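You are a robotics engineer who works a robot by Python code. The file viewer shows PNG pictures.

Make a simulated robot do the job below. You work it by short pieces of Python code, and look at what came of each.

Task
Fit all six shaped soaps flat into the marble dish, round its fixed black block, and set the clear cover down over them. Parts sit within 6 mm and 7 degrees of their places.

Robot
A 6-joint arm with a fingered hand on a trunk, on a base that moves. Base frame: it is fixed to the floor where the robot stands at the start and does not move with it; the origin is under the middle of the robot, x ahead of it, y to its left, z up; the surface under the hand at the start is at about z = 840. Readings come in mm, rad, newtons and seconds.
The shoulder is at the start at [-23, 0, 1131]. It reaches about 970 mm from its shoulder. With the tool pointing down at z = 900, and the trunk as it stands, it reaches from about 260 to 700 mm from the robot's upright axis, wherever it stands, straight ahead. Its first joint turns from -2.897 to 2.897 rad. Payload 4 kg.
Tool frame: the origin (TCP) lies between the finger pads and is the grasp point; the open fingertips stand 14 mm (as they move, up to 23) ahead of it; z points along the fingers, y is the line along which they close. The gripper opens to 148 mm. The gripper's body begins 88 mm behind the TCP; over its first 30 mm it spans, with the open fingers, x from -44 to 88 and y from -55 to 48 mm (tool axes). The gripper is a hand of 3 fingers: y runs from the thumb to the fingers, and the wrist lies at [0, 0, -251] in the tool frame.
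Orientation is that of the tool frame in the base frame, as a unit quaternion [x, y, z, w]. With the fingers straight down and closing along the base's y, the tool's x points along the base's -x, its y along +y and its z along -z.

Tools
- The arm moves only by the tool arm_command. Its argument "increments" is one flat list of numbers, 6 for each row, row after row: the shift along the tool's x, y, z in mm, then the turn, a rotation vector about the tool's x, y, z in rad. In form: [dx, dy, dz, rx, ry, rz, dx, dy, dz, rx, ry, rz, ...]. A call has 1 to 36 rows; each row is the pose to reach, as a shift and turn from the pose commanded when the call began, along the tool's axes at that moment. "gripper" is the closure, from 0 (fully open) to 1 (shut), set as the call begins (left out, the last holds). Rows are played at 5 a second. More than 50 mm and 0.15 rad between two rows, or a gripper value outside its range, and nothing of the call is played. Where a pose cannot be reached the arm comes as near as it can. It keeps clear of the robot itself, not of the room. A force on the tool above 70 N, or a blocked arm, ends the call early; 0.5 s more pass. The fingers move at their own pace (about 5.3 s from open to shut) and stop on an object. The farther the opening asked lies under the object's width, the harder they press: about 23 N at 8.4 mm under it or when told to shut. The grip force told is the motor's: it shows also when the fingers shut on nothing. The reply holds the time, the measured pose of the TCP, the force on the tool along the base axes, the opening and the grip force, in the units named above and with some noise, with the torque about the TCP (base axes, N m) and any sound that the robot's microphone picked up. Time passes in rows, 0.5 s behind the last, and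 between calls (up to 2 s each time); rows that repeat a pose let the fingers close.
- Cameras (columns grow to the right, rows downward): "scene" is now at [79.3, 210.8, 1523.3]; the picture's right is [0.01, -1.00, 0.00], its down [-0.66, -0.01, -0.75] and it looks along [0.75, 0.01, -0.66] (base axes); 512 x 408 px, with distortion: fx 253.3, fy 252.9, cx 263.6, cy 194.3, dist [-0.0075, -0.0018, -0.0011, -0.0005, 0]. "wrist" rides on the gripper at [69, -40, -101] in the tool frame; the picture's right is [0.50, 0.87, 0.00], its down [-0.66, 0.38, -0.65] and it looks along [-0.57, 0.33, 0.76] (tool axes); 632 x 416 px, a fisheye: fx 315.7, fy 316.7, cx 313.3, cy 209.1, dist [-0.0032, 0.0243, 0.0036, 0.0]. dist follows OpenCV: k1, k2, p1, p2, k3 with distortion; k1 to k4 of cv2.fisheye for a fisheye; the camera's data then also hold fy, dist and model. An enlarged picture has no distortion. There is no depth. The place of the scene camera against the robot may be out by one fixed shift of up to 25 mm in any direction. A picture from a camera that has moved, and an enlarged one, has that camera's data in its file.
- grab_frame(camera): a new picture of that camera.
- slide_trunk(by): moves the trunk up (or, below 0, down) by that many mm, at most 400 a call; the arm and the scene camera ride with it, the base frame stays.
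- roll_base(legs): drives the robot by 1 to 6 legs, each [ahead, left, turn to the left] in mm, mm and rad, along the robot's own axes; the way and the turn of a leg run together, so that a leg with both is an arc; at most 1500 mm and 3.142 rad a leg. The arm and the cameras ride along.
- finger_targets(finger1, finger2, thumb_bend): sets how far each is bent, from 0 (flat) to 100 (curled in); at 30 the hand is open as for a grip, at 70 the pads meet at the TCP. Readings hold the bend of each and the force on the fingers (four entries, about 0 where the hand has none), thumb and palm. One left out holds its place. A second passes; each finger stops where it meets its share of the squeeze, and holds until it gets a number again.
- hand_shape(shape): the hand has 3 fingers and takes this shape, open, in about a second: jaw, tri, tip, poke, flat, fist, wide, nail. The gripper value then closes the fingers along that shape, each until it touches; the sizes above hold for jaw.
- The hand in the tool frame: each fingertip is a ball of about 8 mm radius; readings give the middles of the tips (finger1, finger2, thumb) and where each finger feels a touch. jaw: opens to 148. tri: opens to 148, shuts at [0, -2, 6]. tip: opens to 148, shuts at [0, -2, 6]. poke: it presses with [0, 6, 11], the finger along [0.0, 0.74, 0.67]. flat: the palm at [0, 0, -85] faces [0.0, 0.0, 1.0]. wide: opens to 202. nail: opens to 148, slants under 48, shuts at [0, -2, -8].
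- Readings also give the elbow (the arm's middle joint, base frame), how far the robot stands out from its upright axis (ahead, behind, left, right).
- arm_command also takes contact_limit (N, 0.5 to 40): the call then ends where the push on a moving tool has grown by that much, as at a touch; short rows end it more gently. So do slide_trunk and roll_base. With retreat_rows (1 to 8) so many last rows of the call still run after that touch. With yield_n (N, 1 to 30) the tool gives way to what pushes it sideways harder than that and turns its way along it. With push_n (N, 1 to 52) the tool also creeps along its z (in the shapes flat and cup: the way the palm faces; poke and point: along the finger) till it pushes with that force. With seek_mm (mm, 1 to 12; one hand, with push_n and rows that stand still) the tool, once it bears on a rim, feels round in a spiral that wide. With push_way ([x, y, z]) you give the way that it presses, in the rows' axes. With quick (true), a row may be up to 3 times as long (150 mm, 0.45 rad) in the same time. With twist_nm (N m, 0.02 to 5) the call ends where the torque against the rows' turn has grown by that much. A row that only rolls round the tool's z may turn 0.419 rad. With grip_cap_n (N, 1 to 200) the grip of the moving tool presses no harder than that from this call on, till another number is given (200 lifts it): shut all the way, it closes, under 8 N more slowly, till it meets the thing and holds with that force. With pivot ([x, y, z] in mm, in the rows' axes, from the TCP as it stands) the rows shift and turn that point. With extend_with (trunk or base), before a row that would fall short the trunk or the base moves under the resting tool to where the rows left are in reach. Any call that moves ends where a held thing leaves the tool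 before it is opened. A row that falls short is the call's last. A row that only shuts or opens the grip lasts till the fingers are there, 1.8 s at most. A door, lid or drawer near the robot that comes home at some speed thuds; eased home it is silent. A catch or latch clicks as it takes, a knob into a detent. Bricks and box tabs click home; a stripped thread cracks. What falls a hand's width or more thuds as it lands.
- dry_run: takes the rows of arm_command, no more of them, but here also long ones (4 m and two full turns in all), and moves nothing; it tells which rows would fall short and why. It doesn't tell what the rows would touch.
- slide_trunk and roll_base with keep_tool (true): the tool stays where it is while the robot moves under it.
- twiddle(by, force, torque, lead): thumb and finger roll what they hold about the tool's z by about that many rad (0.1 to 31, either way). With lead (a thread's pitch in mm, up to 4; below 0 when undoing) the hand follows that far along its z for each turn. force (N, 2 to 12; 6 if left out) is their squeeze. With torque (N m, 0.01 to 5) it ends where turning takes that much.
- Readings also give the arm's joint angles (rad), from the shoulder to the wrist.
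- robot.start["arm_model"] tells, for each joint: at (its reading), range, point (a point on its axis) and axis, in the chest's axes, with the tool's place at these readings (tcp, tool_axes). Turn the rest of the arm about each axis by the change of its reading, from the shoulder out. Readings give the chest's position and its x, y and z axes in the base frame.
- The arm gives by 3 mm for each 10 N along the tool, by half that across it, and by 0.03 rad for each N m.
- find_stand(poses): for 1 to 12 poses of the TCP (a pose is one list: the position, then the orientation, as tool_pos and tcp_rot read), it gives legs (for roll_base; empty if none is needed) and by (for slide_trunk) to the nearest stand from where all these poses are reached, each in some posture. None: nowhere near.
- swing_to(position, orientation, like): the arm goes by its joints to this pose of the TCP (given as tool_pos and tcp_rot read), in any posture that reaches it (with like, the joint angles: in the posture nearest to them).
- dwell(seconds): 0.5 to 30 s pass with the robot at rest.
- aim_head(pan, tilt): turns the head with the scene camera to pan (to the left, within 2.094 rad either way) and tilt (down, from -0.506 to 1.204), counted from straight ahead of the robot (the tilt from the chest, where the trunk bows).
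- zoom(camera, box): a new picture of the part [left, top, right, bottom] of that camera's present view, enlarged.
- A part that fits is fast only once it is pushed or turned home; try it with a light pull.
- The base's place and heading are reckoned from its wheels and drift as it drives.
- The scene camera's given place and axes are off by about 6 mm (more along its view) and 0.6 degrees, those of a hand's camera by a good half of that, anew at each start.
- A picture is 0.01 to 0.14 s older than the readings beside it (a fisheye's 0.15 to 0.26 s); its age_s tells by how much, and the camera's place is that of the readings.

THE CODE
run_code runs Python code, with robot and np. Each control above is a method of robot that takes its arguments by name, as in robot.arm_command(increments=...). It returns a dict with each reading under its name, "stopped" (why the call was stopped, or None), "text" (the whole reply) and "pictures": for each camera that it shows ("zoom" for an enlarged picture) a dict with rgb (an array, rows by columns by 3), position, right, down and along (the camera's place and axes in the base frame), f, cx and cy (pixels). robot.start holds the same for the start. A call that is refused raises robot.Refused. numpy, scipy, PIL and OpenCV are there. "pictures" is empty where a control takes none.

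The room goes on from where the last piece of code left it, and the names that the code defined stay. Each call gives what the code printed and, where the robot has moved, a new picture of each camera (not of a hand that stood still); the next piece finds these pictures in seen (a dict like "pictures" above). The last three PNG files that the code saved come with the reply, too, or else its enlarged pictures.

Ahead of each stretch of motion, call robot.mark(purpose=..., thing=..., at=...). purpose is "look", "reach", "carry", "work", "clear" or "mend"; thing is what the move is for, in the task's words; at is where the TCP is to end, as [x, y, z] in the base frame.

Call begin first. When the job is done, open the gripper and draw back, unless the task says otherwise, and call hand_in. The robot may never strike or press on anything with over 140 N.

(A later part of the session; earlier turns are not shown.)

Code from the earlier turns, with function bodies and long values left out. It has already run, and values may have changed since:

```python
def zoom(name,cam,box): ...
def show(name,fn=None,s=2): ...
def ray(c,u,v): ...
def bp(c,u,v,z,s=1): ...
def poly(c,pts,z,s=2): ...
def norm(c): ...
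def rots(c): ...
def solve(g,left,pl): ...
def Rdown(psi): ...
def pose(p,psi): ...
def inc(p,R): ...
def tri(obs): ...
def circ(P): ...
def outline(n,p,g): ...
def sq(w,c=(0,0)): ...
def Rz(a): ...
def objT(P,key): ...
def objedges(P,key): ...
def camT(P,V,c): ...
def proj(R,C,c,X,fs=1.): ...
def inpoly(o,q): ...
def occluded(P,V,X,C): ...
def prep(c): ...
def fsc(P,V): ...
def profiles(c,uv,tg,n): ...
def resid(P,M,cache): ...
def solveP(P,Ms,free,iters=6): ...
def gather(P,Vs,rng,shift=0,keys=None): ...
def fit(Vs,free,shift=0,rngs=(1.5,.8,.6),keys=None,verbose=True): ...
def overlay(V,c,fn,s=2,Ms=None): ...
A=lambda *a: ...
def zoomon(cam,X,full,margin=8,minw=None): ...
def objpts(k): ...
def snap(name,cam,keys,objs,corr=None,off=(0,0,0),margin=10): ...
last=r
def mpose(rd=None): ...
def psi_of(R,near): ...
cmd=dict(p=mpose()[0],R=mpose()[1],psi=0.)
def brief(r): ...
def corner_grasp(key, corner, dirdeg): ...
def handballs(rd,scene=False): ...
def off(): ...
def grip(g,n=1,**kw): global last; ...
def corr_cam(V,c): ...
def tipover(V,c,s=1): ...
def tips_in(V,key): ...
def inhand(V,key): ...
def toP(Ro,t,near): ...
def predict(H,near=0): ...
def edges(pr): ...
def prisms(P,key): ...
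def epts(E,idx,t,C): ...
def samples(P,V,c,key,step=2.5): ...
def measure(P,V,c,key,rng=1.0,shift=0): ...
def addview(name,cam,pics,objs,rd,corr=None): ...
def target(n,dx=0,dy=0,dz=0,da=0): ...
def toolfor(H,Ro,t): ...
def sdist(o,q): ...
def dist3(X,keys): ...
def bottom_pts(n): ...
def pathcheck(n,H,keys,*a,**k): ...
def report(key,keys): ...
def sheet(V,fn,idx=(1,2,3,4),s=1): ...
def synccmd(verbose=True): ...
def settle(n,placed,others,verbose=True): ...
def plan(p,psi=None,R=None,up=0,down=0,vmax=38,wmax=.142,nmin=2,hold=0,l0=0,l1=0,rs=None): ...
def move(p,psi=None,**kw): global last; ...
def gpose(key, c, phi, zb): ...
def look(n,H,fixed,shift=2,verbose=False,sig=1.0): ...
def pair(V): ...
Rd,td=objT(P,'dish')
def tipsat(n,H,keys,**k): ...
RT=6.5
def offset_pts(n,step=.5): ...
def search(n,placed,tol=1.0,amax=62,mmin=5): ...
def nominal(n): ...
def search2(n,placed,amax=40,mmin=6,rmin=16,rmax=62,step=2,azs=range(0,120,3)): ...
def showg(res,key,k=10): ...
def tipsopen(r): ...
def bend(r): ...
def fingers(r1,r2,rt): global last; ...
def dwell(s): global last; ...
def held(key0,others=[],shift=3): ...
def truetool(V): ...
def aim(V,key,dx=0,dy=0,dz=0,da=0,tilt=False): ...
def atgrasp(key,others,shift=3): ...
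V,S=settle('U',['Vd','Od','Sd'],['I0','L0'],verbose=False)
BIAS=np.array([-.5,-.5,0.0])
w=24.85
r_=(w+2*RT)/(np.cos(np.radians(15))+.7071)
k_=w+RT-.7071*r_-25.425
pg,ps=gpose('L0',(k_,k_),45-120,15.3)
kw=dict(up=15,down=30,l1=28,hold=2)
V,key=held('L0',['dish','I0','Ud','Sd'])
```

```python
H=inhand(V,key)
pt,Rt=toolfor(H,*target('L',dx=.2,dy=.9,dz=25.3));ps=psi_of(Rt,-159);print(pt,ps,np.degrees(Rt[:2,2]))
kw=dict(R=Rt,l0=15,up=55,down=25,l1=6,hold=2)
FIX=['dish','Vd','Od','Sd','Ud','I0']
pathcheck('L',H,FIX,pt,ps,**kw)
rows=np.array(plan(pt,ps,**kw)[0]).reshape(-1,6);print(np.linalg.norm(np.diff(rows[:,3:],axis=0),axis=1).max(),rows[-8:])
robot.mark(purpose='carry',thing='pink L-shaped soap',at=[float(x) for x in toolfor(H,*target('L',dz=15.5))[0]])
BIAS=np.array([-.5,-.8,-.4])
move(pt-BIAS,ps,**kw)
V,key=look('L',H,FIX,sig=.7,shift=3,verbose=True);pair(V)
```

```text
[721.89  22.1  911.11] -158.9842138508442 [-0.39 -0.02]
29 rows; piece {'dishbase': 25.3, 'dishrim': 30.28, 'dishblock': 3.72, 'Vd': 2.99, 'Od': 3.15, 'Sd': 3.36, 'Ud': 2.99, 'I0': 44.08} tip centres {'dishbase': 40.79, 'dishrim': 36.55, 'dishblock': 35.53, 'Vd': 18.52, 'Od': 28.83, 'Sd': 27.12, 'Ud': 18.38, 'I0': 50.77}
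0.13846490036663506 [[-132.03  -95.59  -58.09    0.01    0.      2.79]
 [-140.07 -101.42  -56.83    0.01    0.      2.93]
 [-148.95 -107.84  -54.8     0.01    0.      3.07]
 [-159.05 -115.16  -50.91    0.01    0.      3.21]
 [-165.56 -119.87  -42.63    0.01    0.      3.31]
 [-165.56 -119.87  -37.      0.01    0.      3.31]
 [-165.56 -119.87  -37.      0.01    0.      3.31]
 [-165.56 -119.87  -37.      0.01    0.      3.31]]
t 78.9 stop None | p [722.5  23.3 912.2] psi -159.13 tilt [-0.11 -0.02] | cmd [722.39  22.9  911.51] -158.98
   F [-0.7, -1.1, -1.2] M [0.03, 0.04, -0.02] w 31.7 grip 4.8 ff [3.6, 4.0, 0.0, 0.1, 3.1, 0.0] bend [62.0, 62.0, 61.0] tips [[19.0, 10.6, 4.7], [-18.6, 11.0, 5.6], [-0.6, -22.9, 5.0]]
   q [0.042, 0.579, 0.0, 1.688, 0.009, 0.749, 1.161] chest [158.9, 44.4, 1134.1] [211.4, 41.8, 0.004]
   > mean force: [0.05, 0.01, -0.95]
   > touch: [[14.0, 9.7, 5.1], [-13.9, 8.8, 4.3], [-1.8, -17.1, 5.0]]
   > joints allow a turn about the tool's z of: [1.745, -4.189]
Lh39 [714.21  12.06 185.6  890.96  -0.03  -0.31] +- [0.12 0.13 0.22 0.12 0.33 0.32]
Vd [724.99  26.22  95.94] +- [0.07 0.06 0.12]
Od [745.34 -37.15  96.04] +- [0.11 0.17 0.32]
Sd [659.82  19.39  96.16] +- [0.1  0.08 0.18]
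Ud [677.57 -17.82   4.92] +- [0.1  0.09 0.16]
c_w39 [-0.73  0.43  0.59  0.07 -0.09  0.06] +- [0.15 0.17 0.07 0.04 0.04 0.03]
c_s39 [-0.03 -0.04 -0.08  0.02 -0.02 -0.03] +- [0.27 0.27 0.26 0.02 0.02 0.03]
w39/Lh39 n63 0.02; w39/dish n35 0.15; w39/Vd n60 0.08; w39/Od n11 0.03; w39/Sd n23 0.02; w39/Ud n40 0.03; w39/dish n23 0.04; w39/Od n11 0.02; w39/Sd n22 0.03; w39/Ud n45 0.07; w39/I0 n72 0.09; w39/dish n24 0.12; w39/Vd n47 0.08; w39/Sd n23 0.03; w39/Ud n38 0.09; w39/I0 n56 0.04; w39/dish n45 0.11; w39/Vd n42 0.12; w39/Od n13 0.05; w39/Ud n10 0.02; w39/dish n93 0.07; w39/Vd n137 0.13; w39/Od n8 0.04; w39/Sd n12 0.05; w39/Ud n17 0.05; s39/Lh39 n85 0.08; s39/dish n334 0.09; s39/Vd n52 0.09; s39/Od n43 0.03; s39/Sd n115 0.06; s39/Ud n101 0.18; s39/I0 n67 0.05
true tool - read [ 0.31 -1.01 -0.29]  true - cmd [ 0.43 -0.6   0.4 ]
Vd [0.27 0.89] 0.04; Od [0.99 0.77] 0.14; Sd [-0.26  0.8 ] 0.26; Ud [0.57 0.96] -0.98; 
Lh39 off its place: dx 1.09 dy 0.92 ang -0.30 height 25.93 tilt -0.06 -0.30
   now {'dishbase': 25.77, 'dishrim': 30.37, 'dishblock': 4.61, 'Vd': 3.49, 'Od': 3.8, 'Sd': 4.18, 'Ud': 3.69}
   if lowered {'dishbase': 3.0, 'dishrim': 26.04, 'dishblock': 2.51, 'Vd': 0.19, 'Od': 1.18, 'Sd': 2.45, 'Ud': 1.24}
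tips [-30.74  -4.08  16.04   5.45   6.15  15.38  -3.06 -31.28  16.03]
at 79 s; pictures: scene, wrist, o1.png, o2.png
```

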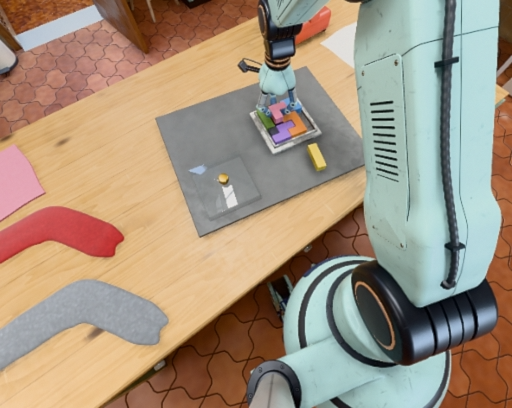

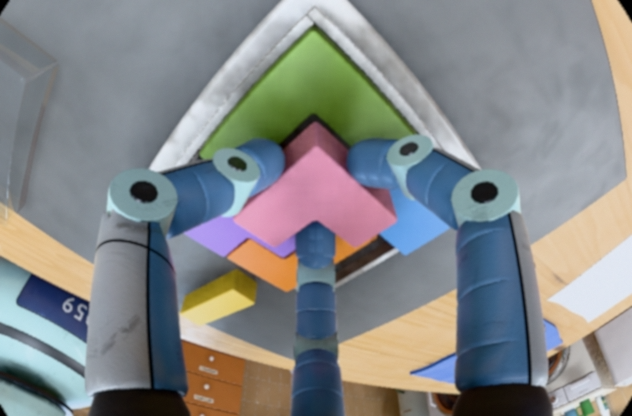

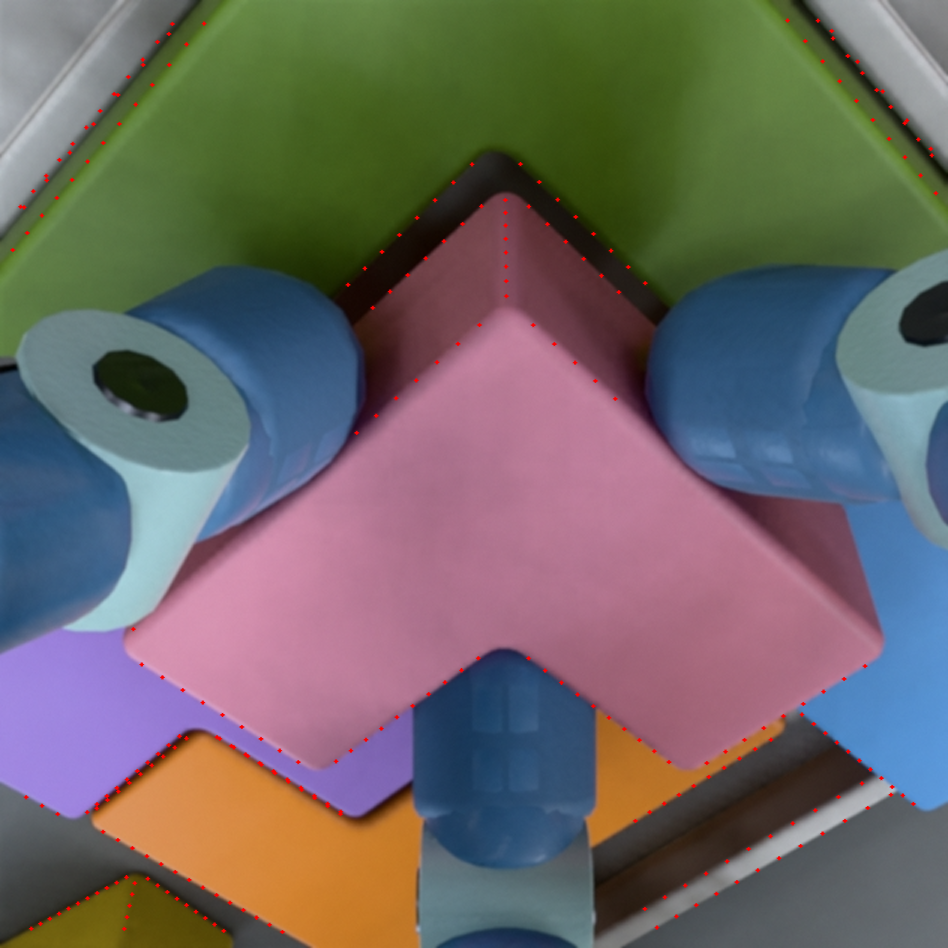

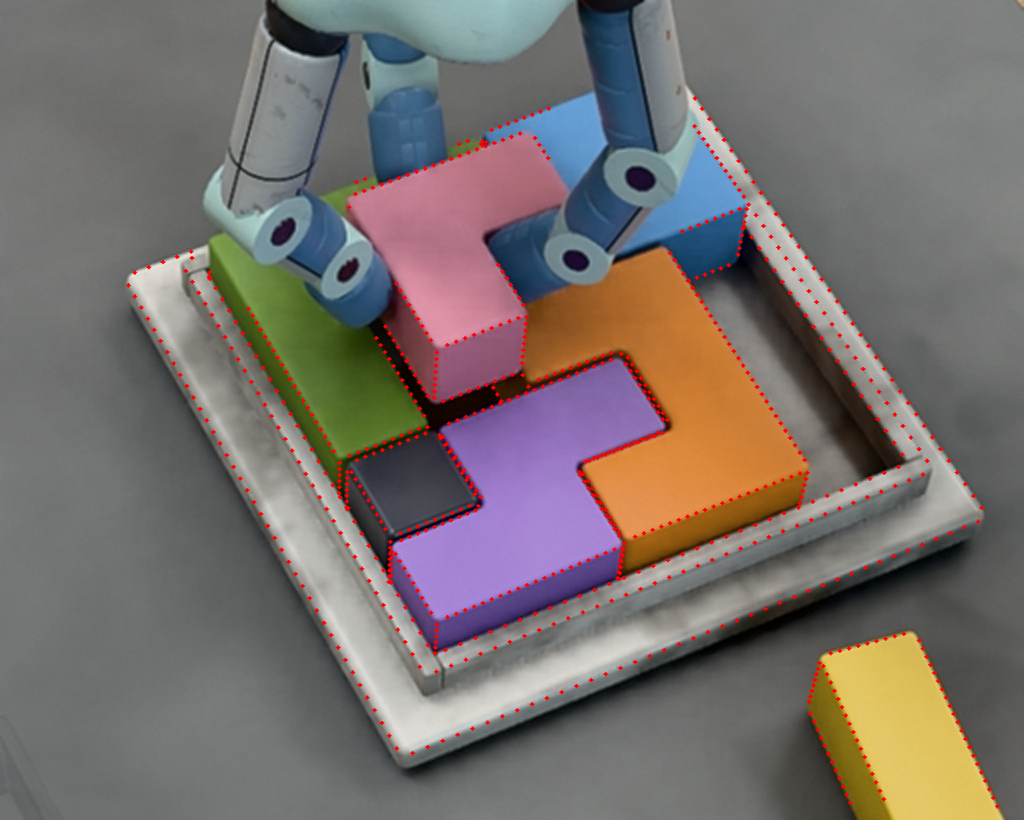

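```python
H=inhand(V,key)
move(cmd['p']+Rd@[-.45,0,-9.6],l1=9.0,vmax=1.8,hold=1,contact_limit=2.5)
V,key=look('L',H,FIX,sig=1.2,shift=3);pair(V)
```

```text
t 80.5 stop None | p [722.5  22.5 901.6] psi -159.02 tilt [-0.11 -0.02] | cmd [721.94  22.85 901.91] -158.98
   F [1.0, -0.4, -0.8] M [0.0, -0.02, 0.04] w 31.7 grip 4.8 ff [3.7, 4.1, 0.0, 0.1, 3.1, 0.0] bend [62.0, 62.0, 61.0] tips [[19.0, 10.6, 4.7], [-18.6, 11.0, 5.6], [-0.6, -22.9, 5.0]]
   q [0.044, 0.597, 0.0, 1.693, 0.009, 0.728, 1.157] chest [159.0, 44.4, 1134.1] [211.4, 41.8, 0.004]
   > touch: [[14.5, 9.9, 5.3], [-14.7, 8.7, 5.0], [-2.4, -16.5, 3.7]]
   > joints allow a turn about the tool's z of: [1.745, -4.189]
true tool - read [-0.44 -0.97  0.98]  true - cmd [ 0.12 -1.32  0.67]
Vd [0.27 0.86] 0.03; Od [1.   0.75] 0.07; Sd [-0.26  0.83] 0.29; Ud [0.58 1.05] -1.08; 
Lh40 off its place: dx 0.24 dy 0.23 ang -0.39 height 16.56 tilt -0.11 -0.13
   now {'dishbase': 16.45, 'dishrim': 27.54, 'dishblock': 1.9, 'Vd': 1.01, 'Od': 0.46, 'Sd': 1.59, 'Ud': 0.34}
   if lowered {'dishbase': 3.0, 'dishrim': 26.85, 'dishblock': 1.9, 'Vd': 1.01, 'Od': 0.46, 'Sd': 1.59, 'Ud': 0.34}
tips [-30.72  -4.15  16.18   5.43   6.19  15.41  -2.95 -31.26  16.08]
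at 81 s; pictures: scene, wrist, o1.png, o2.png
```

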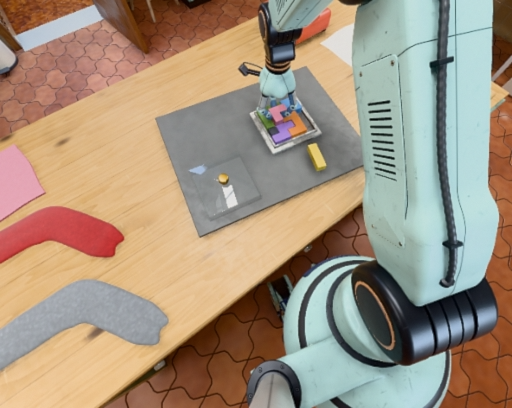

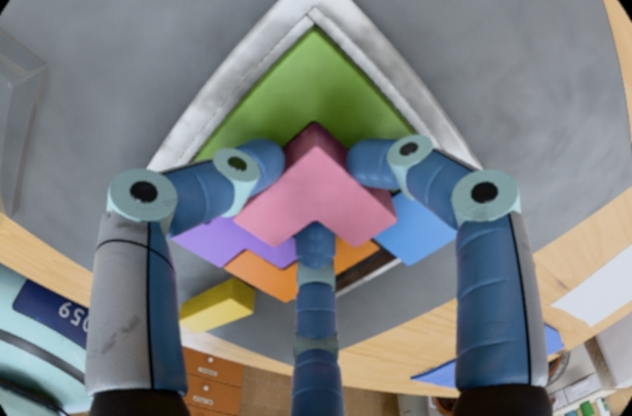

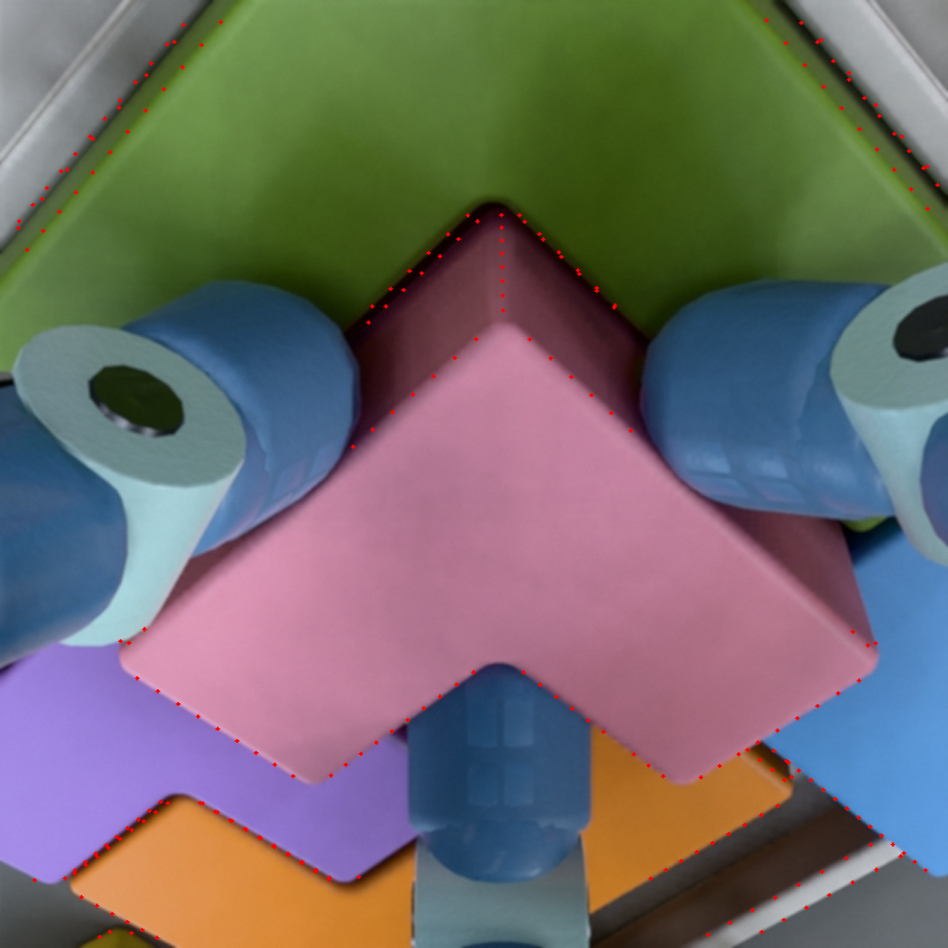

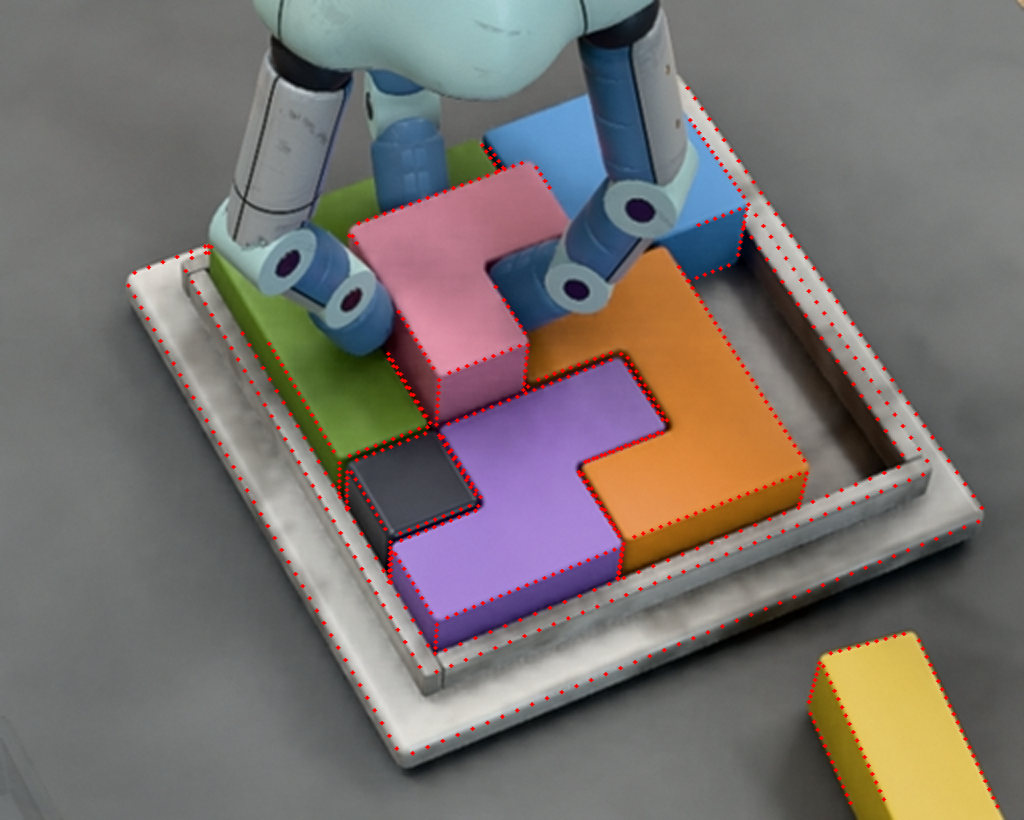

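```python
robot.mark(purpose='clear',thing='pink L-shaped soap',at=[float(cmd['p'][0]),float(cmd['p'][1]),915.])
grip(1-43/148)
V,S=settle('L',['Vd','Od','Sd','Ud'],['I0'],verbose=False);V['S']=S;pair(V)
ri=search2('I',['Vd','Od','Sd','Ud'],amax=35,rmin=14,step=1);showg([g for g in ri if g['w'].min()>0.05],lambda g:np.ptp(g['r'])+.3*g['an'].max(),8)
```

```text
t 81.8 stop None | p [722.4  22.5 901.9] psi -159.02 tilt [-0.11 -0.02] | cmd [721.94  22.85 901.91] -158.98
   F [0.0, 0.5, 0.9] M [0.03, 0.01, 0.0] w 42.9 grip 0.0 ff [0.0, 0.0, 0.1, 0.0, 0.2, 0.0] bend [59.0, 59.0, 58.0] tips [[25.0, 14.8, 6.4], [-25.0, 14.2, 6.2], [-0.5, -29.0, 6.2]]
   q [0.044, 0.595, 0.0, 1.693, 0.009, 0.728, 1.157] chest [158.9, 44.4, 1134.1] [211.4, 41.8, 0.004]
   > mean force: [0.03, 0.24, -0.25]
   > joints allow a turn about the tool's z of: [1.745, -4.189]
Vd off its place: dx 0.22 dy 0.87 ang 0.01 height 0.00 tilt 0.00 0.00
   now {'dishbase': 0.0, 'dishrim': 0.37, 'dishblock': 1.5, 'Od': 1.18, 'Sd': 2.0, 'Ud': 26.5, 'Ld': 1.09}
   if lowered {'dishbase': 3.0, 'dishrim': 0.37, 'dishblock': 1.5, 'Od': 1.18, 'Sd': 2.0, 'Ud': 26.5, 'Ld': 1.09}
Od off its place: dx 1.00 dy 0.84 ang 0.03 height 0.00 tilt 0.00 0.00
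   now {'dishbase': 0.0, 'dishrim': 0.25, 'dishblock': 59.59, 'Vd': 1.19, 'Sd': 28.29, 'Ud': 1.54, 'Ld': -0.0}
   if lowered {'dishbase': 3.0, 'dishrim': 0.25, 'dishblock': 59.59, 'Vd': 1.19, 'Sd': 28.29, 'Ud': 1.54, 'Ld': -0.0}
Sd off its place: dx -0.24 dy 0.81 ang 0.17 height 0.00 tilt 0.00 0.00
   now {'dishbase': 0.0, 'dishrim': 0.45, 'dishblock': 0.39, 'Vd': 2.0, 'Od': 28.29, 'Ud': 0.06, 'Ld': 1.63}
   if lowered {'dishbase': 3.0, 'dishrim': 0.45, 'dishblock': 0.39, 'Vd': 2.0, 'Od': 28.29, 'Ud': 0.06, 'Ld': 1.63}
Ud off its place: dx 0.60 dy 1.08 ang -0.66 height 0.00 tilt 0.00 0.00
   now {'dishbase': 0.0, 'dishrim': 1.57, 'dishblock': 26.05, 'Vd': 26.49, 'Od': 1.55, 'Sd': 0.06, 'Ld': -0.08}
   if lowered {'dishbase': 3.0, 'dishrim': 1.57, 'dishblock': 26.05, 'Vd': 26.49, 'Od': 1.55, 'Sd': 0.06, 'Ld': -0.08}
Ld off its place: dx 0.28 dy -0.31 ang -0.01 height 0.00 tilt 0.00 0.00
   now {'dishbase': 0.0, 'dishrim': 26.98, 'dishblock': 2.23, 'Vd': 1.09, 'Od': -0.0, 'Sd': 1.63, 'Ud': -0.07}
   if lowered {'dishbase': 3.0, 'dishrim': 26.98, 'dishblock': 2.23, 'Vd': 1.09, 'Od': -0.0, 'Sd': 1.63, 'Ud': -0.07}
c [-8.  0.] r [21.9 36.9 21.9] az [ 60 180 300] ang [30.  0. 30.] margin 12.4 self 13.4 clear -11.3 w [0.47 0.06 0.47] [[3, 19], [-45, 0], [3, -19]]
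c [8. 0.] r [36.9 21.9 21.9] az [  0 120 240] ang [ 0. 30. 30.] margin 12.4 self 13.4 clear -11.6 w [0.06 0.47 0.47] [[45, 0], [-3, 19], [-3, -19]]
c [ 8. -1.] r [22.4 21.4 37. ] az [117 237 357] ang [27. 33.  3.] margin 9.5 self 13.2 clear -11.3 w [0.47 0.47 0.06] [[-2, 19], [-4, -19], [45, -3]]
c [-4.  0.] r [21.9 40.9 21.9] az [ 60 180 300] ang [30.  0. 30.] margin 12.4 self 13.4 clear -11.3 w [0.43 0.13 0.43] [[7, 19], [-45, 0], [7, -19]]
c [4. 0.] r [40.9 21.9 21.9] az [  0 120 240] ang [ 0. 30. 30.] margin 12.4 self 13.4 clear -11.6 w [0.13 0.43 0.43] [[45, 0], [-7, 19], [-7, -19]]
c [-8. -4.] r [26.5 36.9 17.2] az [ 60 180 300] ang [30.  0. 30.] margin 8.4 self 13.4 clear -11.3 w [0.48 0.06 0.46] [[5, 19], [-45, -4], [1, -19]]
c [-8.  4.] r [17.2 36.9 26.5] az [ 60 180 300] ang [30.  0. 30.] margin 8.4 self 13.4 clear -11.2 w [0.46 0.06 0.48] [[1, 19], [-45, 4], [5, -19]]
c [ 8. -4.] r [36.9 26.5 17.2] az [  0 120 240] ang [ 0. 30. 30.] margin 8.4 self 13.4 clear -11.1 w [0.06 0.48 0.46] [[45, -4], [-5, 19], [-1, -19]]
at 82 s; pictures: scene, wrist, o1.png, o2.png
```

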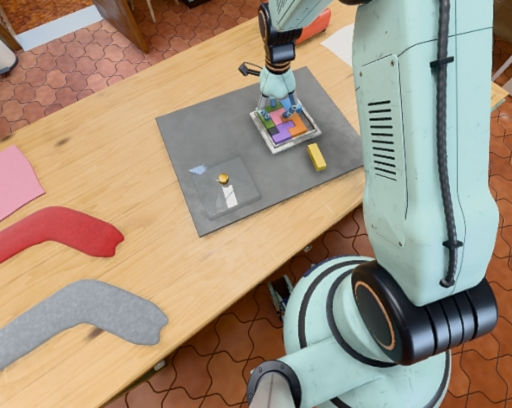

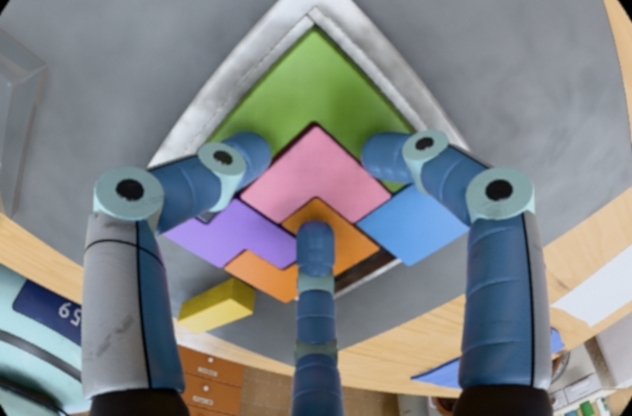

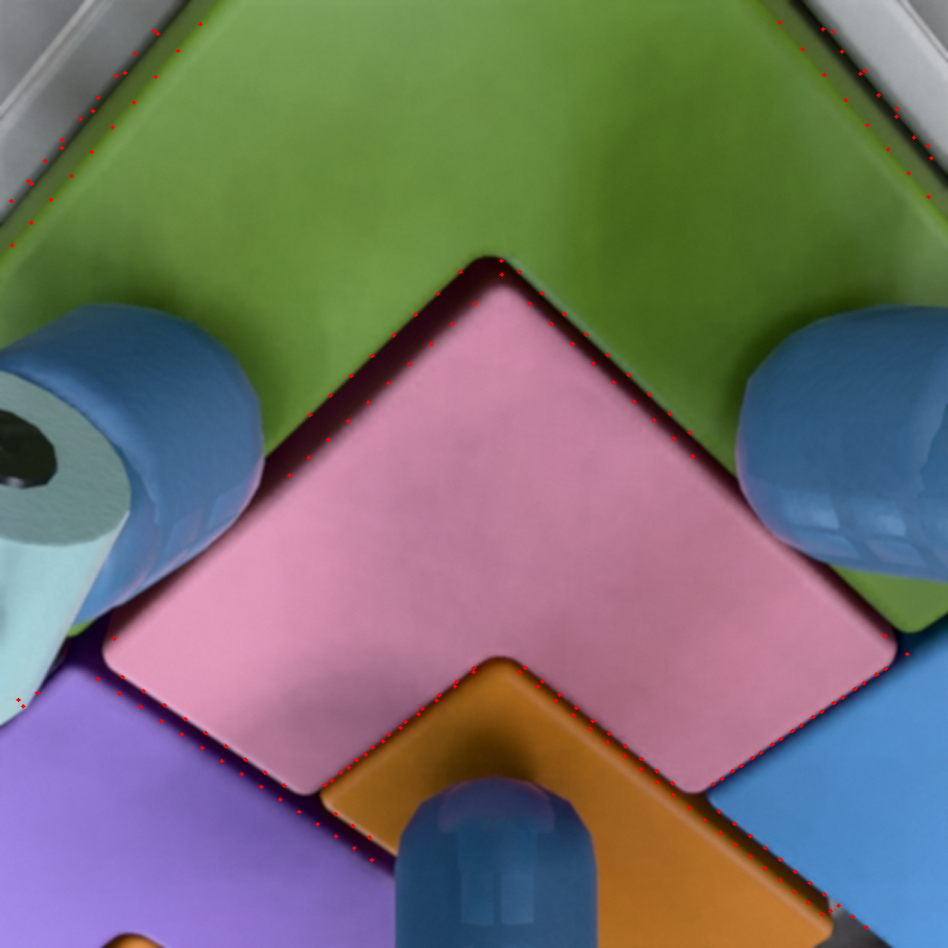

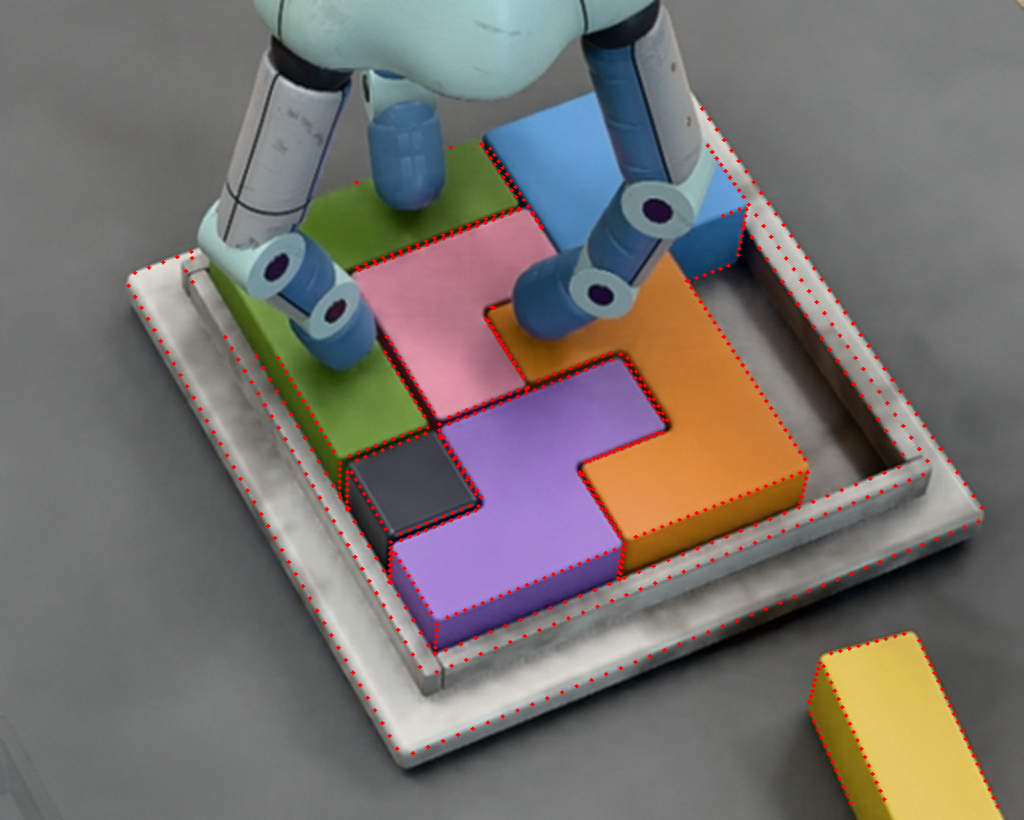

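```python
BIAS=np.array([.1,-.4,0.0])
pg,ps=gpose('I0',(0,-6.3),90,15.3);print(pg,ps)
robot.mark(purpose='reach',thing='yellow bar soap',at=[float(x) for x in pg])
kw=dict(l0=7,up=15,down=30,l1=30,hold=2)
FIX=['dish','Vd','Od','Sd','Ud','Ld']
sv=last['fingertips'];last['fingertips']=tipsopen(41);pathcheck(None,None,FIX+['I0'],pg,ps,**kw);last['fingertips']=sv
move(pg-BIAS,ps,gripper=1-66/148,**kw)
V=atgrasp('I0',['dish'])
overlay(V,V['pics'][0],'o1.png',1.2);
```

```text
[559.03 -48.59 874.11] -182.4601267640641
13 rows; piece  tip centres {'dishbase': 32.01, 'dishrim': 21.85, 'dishblock': 25.44, 'Vd': 9.6, 'Od': 24.18, 'Sd': 12.63, 'Ud': 10.06, 'Ld': 21.02, 'I0': 14.38}
t 84.5 stop None | p [558.7 -48.9 872.1] psi -182.41 tilt [0.   0.23] | cmd [558.93 -48.19 874.11] -182.46
   F [0.0, 0.0, 0.5] M [0.0, 0.03, 0.01] w 65.9 grip 0.1 ff [0.1, 0.0, 0.0, 0.0, 0.1, 0.0] bend [52.0, 52.0, 52.0] tips [[35.1, 20.2, 6.1], [-35.3, 20.0, 5.9], [-0.2, -41.2, 6.4]]
   q [0.253, 0.412, 0.0, 2.248, 0.099, 0.36, 1.271] chest [158.9, 44.4, 1134.1] [211.4, 41.8, 0.004]
   > mean force: [-0.13, -0.21, -0.06]
   > joints allow a turn about the tool's z of: [1.745, -4.189]
true-cmd [-1.71 -1.05 -1.89] centre in piece [-1.78 -7.03 19.41]
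[[ 33.33 -27.2   13.22]
 [-37.07 -27.02  13.46]
 [ -1.99  34.19  13.16]]
contact radii [23.78 24.06 25.92]
at 85 s; pictures: scene, wrist, o1.png
```

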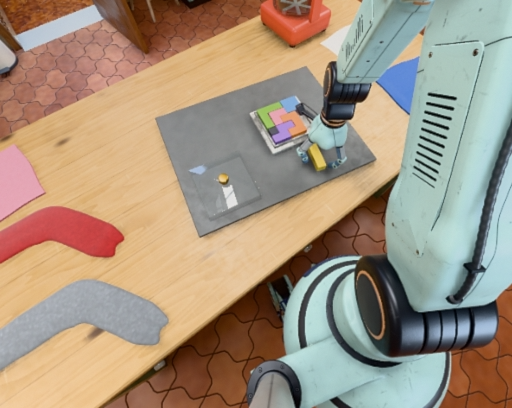

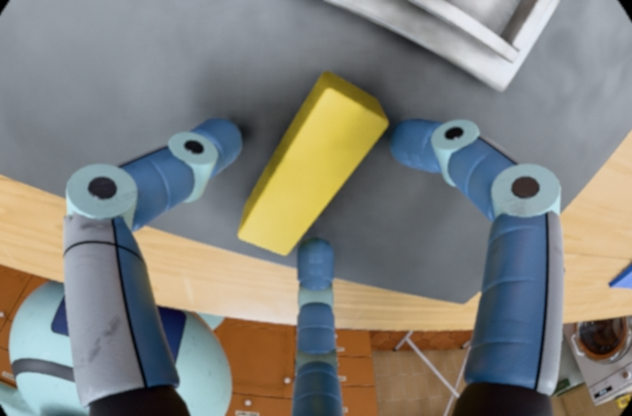

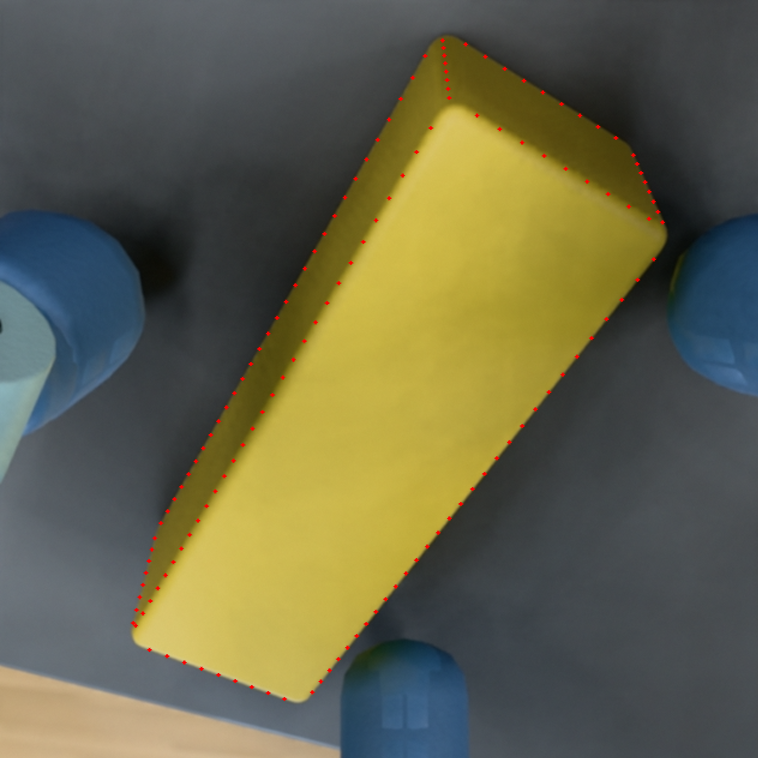

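```python
grip(1-30/148,grip_cap_n=5)
V,key=held('I0',['dish'])
overlay(V,V['pics'][0],'o1.png',1.2);
```

```text
t 85.8 stop None | p [558.9 -49.  872.2] psi -182.41 tilt [0.12 0.23] | cmd [558.93 -48.19 874.11] -182.46
   F [0.0, 1.1, -0.3] M [0.0, -0.03, -0.01] w 34.7 grip 5.2 ff [2.2, 2.3, 0.0, 0.0, 4.3, 0.0] bend [63.0, 63.0, 60.0] tips [[19.2, 11.5, 3.7], [-18.6, 11.9, 5.5], [-0.6, -25.1, 5.7]]
   q [0.253, 0.412, 0.0, 2.248, 0.101, 0.36, 1.269] chest [158.9, 44.4, 1134.1] [211.4, 41.8, 0.004]
   > mean force: [-0.04, 0.01, 0.0]
   > touch: [[17.8, 5.5, 4.8], [-18.7, 6.5, 5.0], [0.4, -20.6, 6.2]]
   > joints allow a turn about the tool's z of: [1.745, -4.189]
true-cmd [-1.35 -1.29 -1.78]
Ig43 [559.69 -42.28  -2.29 853.03  -0.33   0.08] +- [0.16 0.13 0.16 0.25 0.36 0.31]
w43/Ig43 n108 0.03
[[ 17.34 -18.89  15.46]
 [-20.45 -19.21  13.61]
 [ -2.39  17.76  13.81]]
at 86 s; pictures: scene, wrist, o1.png
```

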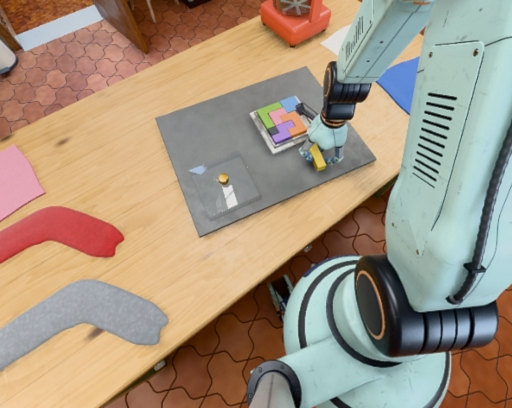

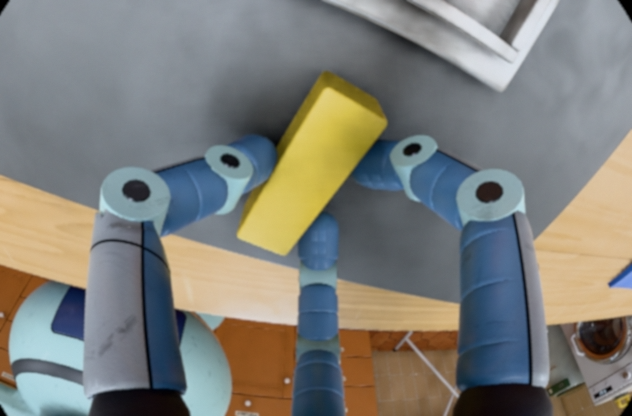

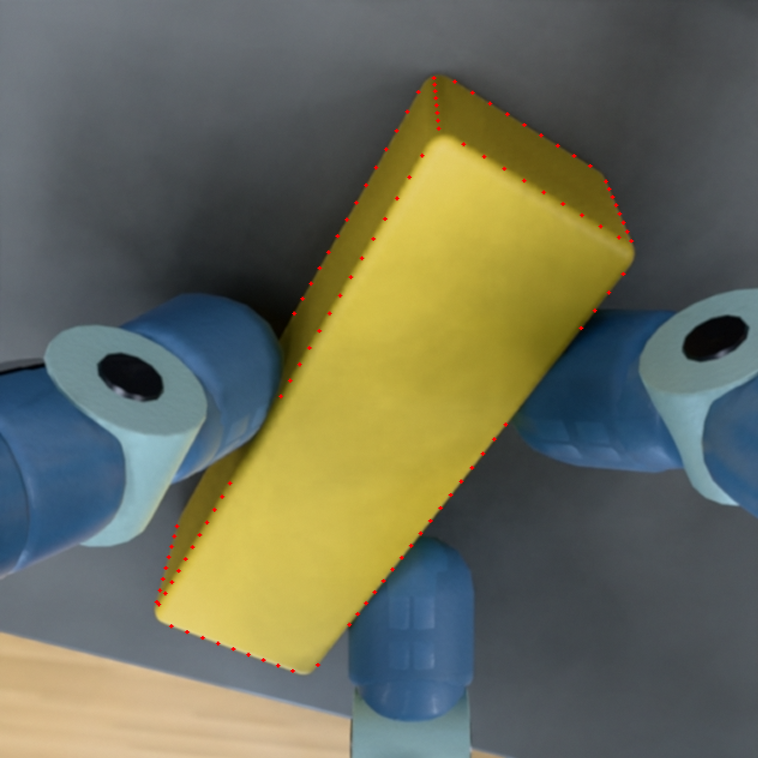

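```python
H=inhand(V,key)
pt,Rt=toolfor(H,*target('I',dx=-2.5,dy=-2.5,dz=20,da=-.3));ps=psi_of(Rt,-174);print(pt,ps,np.degrees(Rt[:2,2]))
kw=dict(R=Rt,l0=28,up=30,down=20,l1=10,hold=2)
pathcheck('I',H,FIX,pt,ps,**kw)
robot.mark(purpose='carry',thing='yellow bar soap',at=[float(x) for x in toolfor(H,*target('I',dz=17))[0]])
BIAS=np.array([-.5,-1.1,-.5])
move(pt-BIAS,ps,**kw)
V,key=look('I',H,FIX,sig=.8,shift=3,verbose=True);pair(V)
```

```text
[677.77 -67.91 904.28] -174.49327296140527 [0.02 0.58]
12 rows; piece {'dishbase': 20.0, 'dishrim': 9.61, 'dishblock': 71.99, 'Vd': 42.83, 'Od': 4.59, 'Sd': 27.45, 'Ud': 4.53, 'Ld': 29.8} tip centres {'dishbase': 33.61, 'dishrim': 23.46, 'dishblock': 77.36, 'Vd': 75.83, 'Od': 30.6, 'Sd': 27.61, 'Ud': 11.4, 'Ld': 51.96}
t 88.4 stop None | p [677.8 -69.3 903.9] psi -174.61 tilt [-0.14  0.57] | cmd [678.27 -66.81 904.78] -174.49
   F [-0.1, 0.3, -0.4] M [0.02, 0.01, -0.02] w 33.8 grip 5.1 ff [3.0, 2.7, 0.0, 0.0, 5.6, 0.0] bend [63.0, 63.0, 60.0] tips [[19.1, 11.3, 4.8], [-19.2, 11.1, 4.6], [-1.1, -26.4, 5.7]]
   q [0.236, 0.536, 0.0, 1.82, 0.063, 0.668, 1.197] chest [158.9, 44.4, 1134.1] [211.4, 41.8, 0.004]
   > mean force: [0.03, 0.29, -0.45]
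   > touch: [[18.8, 4.6, 4.9], [-19.8, 5.1, 5.1], [0.2, -20.1, 6.4]]
   > joints allow a turn about the tool's z of: [1.745, -4.189]
Ih44 [677.26 -60.37   5.   883.74   0.23   0.45] +- [0.14 0.13 0.15 0.19 0.37 0.3 ]
Vd [724.74  26.2   95.94] +- [0.1  0.08 0.12]
Od [745.31 -37.18  96.04] +- [0.08 0.08 0.15]
Sd [659.77  19.47  96.13] +- [0.08 0.07 0.1 ]
Ud [677.42 -18.02   5.12] +- [0.08 0.07 0.1 ]
Ld [713.43  10.82 185.93] +- [0.08 0.07 0.13]
c_w44 [-1.96  1.04 -0.24 -0.01 -0.02  0.  ] +- [0.14 0.12 0.1  0.06 0.04 0.04]
c_s44 [-0.08 -0.03 -0.05  0.02 -0.02 -0.02] +- [0.28 0.27 0.26 0.02 0.02 0.04]
w44/Ih44 n114 0.03; w44/dish n13 0.07; w44/Od n12 0.07; w44/Sd n23 0.11; w44/Ud n30 0.04; w44/dish n9 0.05; w44/Od n24 0.06; w44/Sd n52 0.05; w44/Ud n77 0.08; w44/Ld n17 0.08; w44/dish n40 0.32; w44/Vd n33 0.05; w44/Sd n109 0.04; w44/Ud n55 0.07; w44/Ld n46 0.02; w44/dish n48 0.03; w44/Od n65 0.07; w44/Sd n26 0.08; w44/Ud n61 0.07; w44/Ld n31 0.04; w44/dish n40 0.29; w44/Vd n54 0.04; w44/Od n25 0.06; w44/Sd n107 0.04; w44/Ud n83 0.07; w44/Ld n83 0.04; s44/Ih44 n88 0.07; s44/dish n269 0.08; s44/Vd n128 0.13; s44/Od n49 0.07; s44/Sd n116 0.06; s44/Ud n97 0.15; s44/Ld n84 0.03
true tool - read [-1.25  0.82 -0.27]  true - cmd [-1.72 -1.67 -1.16]
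Vd [0.01 0.9 ] 0.04; Od [0.96 0.74] 0.14; Sd [-0.3   0.89] 0.23; Ud [0.4  0.78] -0.78; Ld [ 0.19 -0.23] 0.03; 
Ih44 off its place: dx -4.11 dy -2.33 ang -0.90 height 18.71 tilt 0.27 0.42
   now {'dishbase': 18.37, 'dishrim': 7.98, 'dishblock': 81.48, 'Vd': 43.93, 'Od': 6.04, 'Sd': 30.24, 'Ud': 4.26, 'Ld': 30.32}
   if lowered {'dishbase': 3.0, 'dishrim': -1.91, 'dishblock': 81.48, 'Vd': 43.93, 'Od': 6.04, 'Sd': 30.24, 'Ud': 4.26, 'Ld': 30.32}
tips [ 17.63 -19.09  15.15 -20.67 -19.11  15.14  -2.79  18.5   14.37]
at 88 s; pictures: scene, wrist, o1.png, o2.png
```

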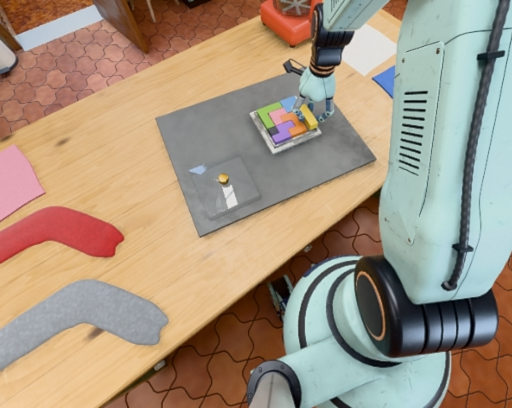

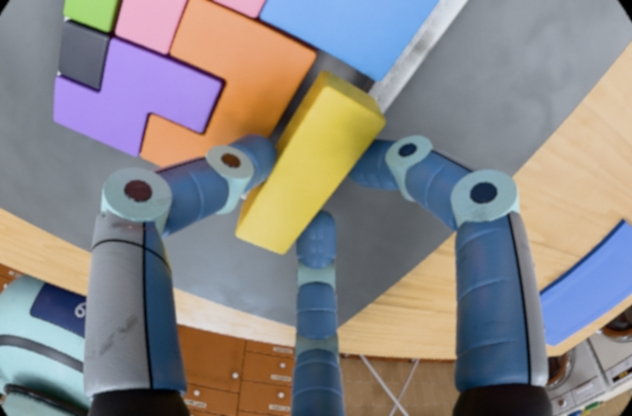

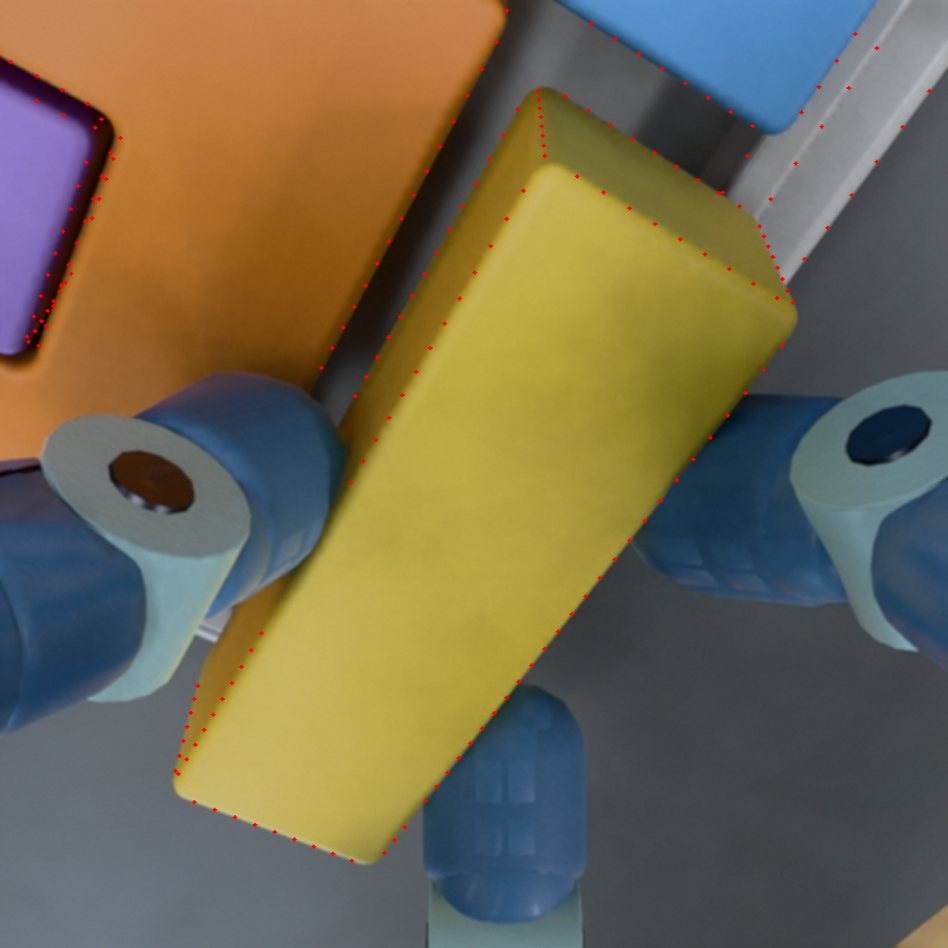

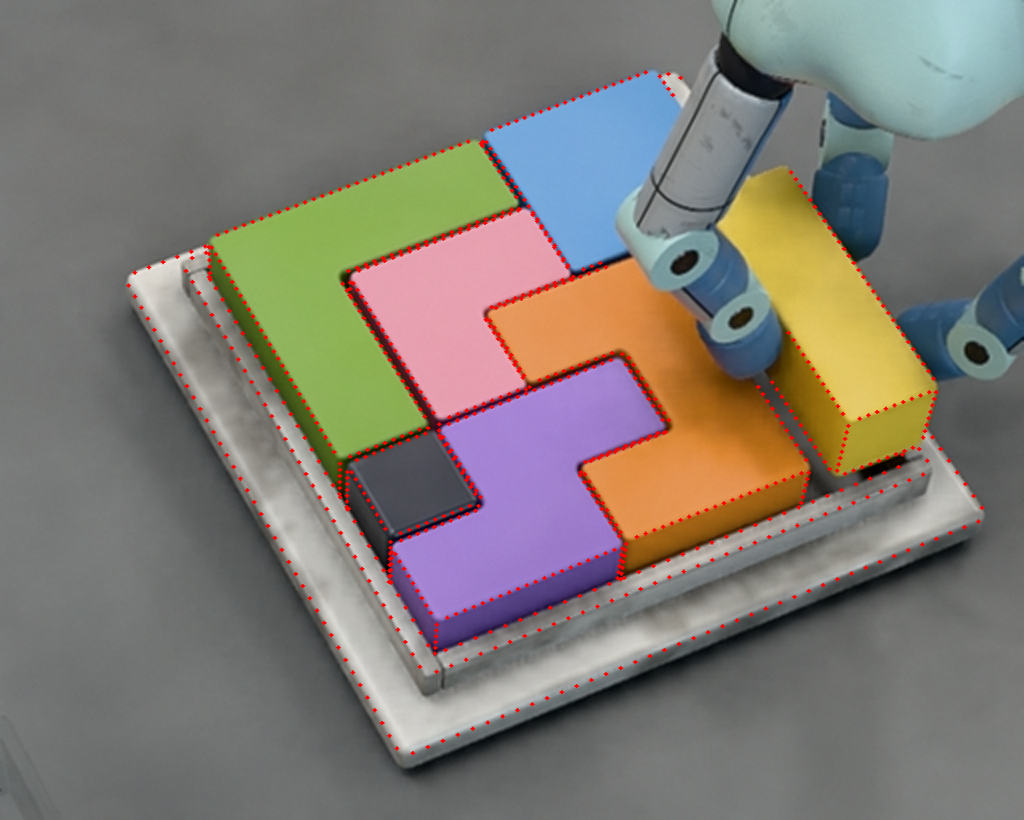

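```python
H=inhand(V,key)
p_,R_=aim(V,key,dx=1.1,dy=1.3,dz=17.2,da=-.5)
move(p_,R=R_,vmax=2.5,hold=1)
V,key=look('I',H,FIX,sig=.8,shift=3);pair(V)
```

```text
t 89.6 stop None | p [683.7 -64.4 902.6] psi -174.27 tilt [-0.02  0.46] | cmd [682.77 -62.84 903.08] -174.09
   F [-0.1, -0.2, 0.0] M [0.0, 0.01, 0.03] w 33.8 grip 4.7 ff [2.9, 2.6, 0.1, 0.0, 5.6, 0.0] bend [63.0, 63.0, 60.0] tips [[19.1, 11.3, 4.8], [-19.2, 11.1, 4.6], [-1.1, -26.4, 5.7]]
   q [0.225, 0.545, 0.0, 1.801, 0.059, 0.675, 1.201] chest [158.9, 44.4, 1134.1] [211.4, 41.8, 0.004]
   > touch: [[19.4, 4.6, 5.1], [-19.2, 5.1, 4.9], [0.6, -20.8, 6.1]]
   > joints allow a turn about the tool's z of: [1.745, -4.189]
true tool - read [-1.43 -0.3   0.01]  true - cmd [-0.49 -1.86 -0.46]
Vd [-0.03  0.95] 0.05; Od [0.91 0.79] 0.16; Sd [-0.32  0.87] 0.26; Ud [0.35 0.86] -0.71; Ld [ 0.1  -0.18] 0.02; 
Ih45 off its place: dx 1.81 dy 0.87 ang -0.44 height 17.54 tilt 0.53 0.49
   now {'dishbase': 17.1, 'dishrim': 6.96, 'dishblock': 78.31, 'Vd': 37.37, 'Od': 0.17, 'Sd': 27.06, 'Ud': 0.95, 'Ld': 26.4}
   if lowered {'dishbase': 3.0, 'dishrim': 1.84, 'dishblock': 78.31, 'Vd': 37.37, 'Od': 0.17, 'Sd': 27.06, 'Ud': 0.95, 'Ld': 26.4}
tips [ 17.72 -19.02  15.46 -20.58 -19.06  15.34  -2.7   18.55  14.41]
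at 90 s; pictures: scene, wrist, o1.png, o2.png
```

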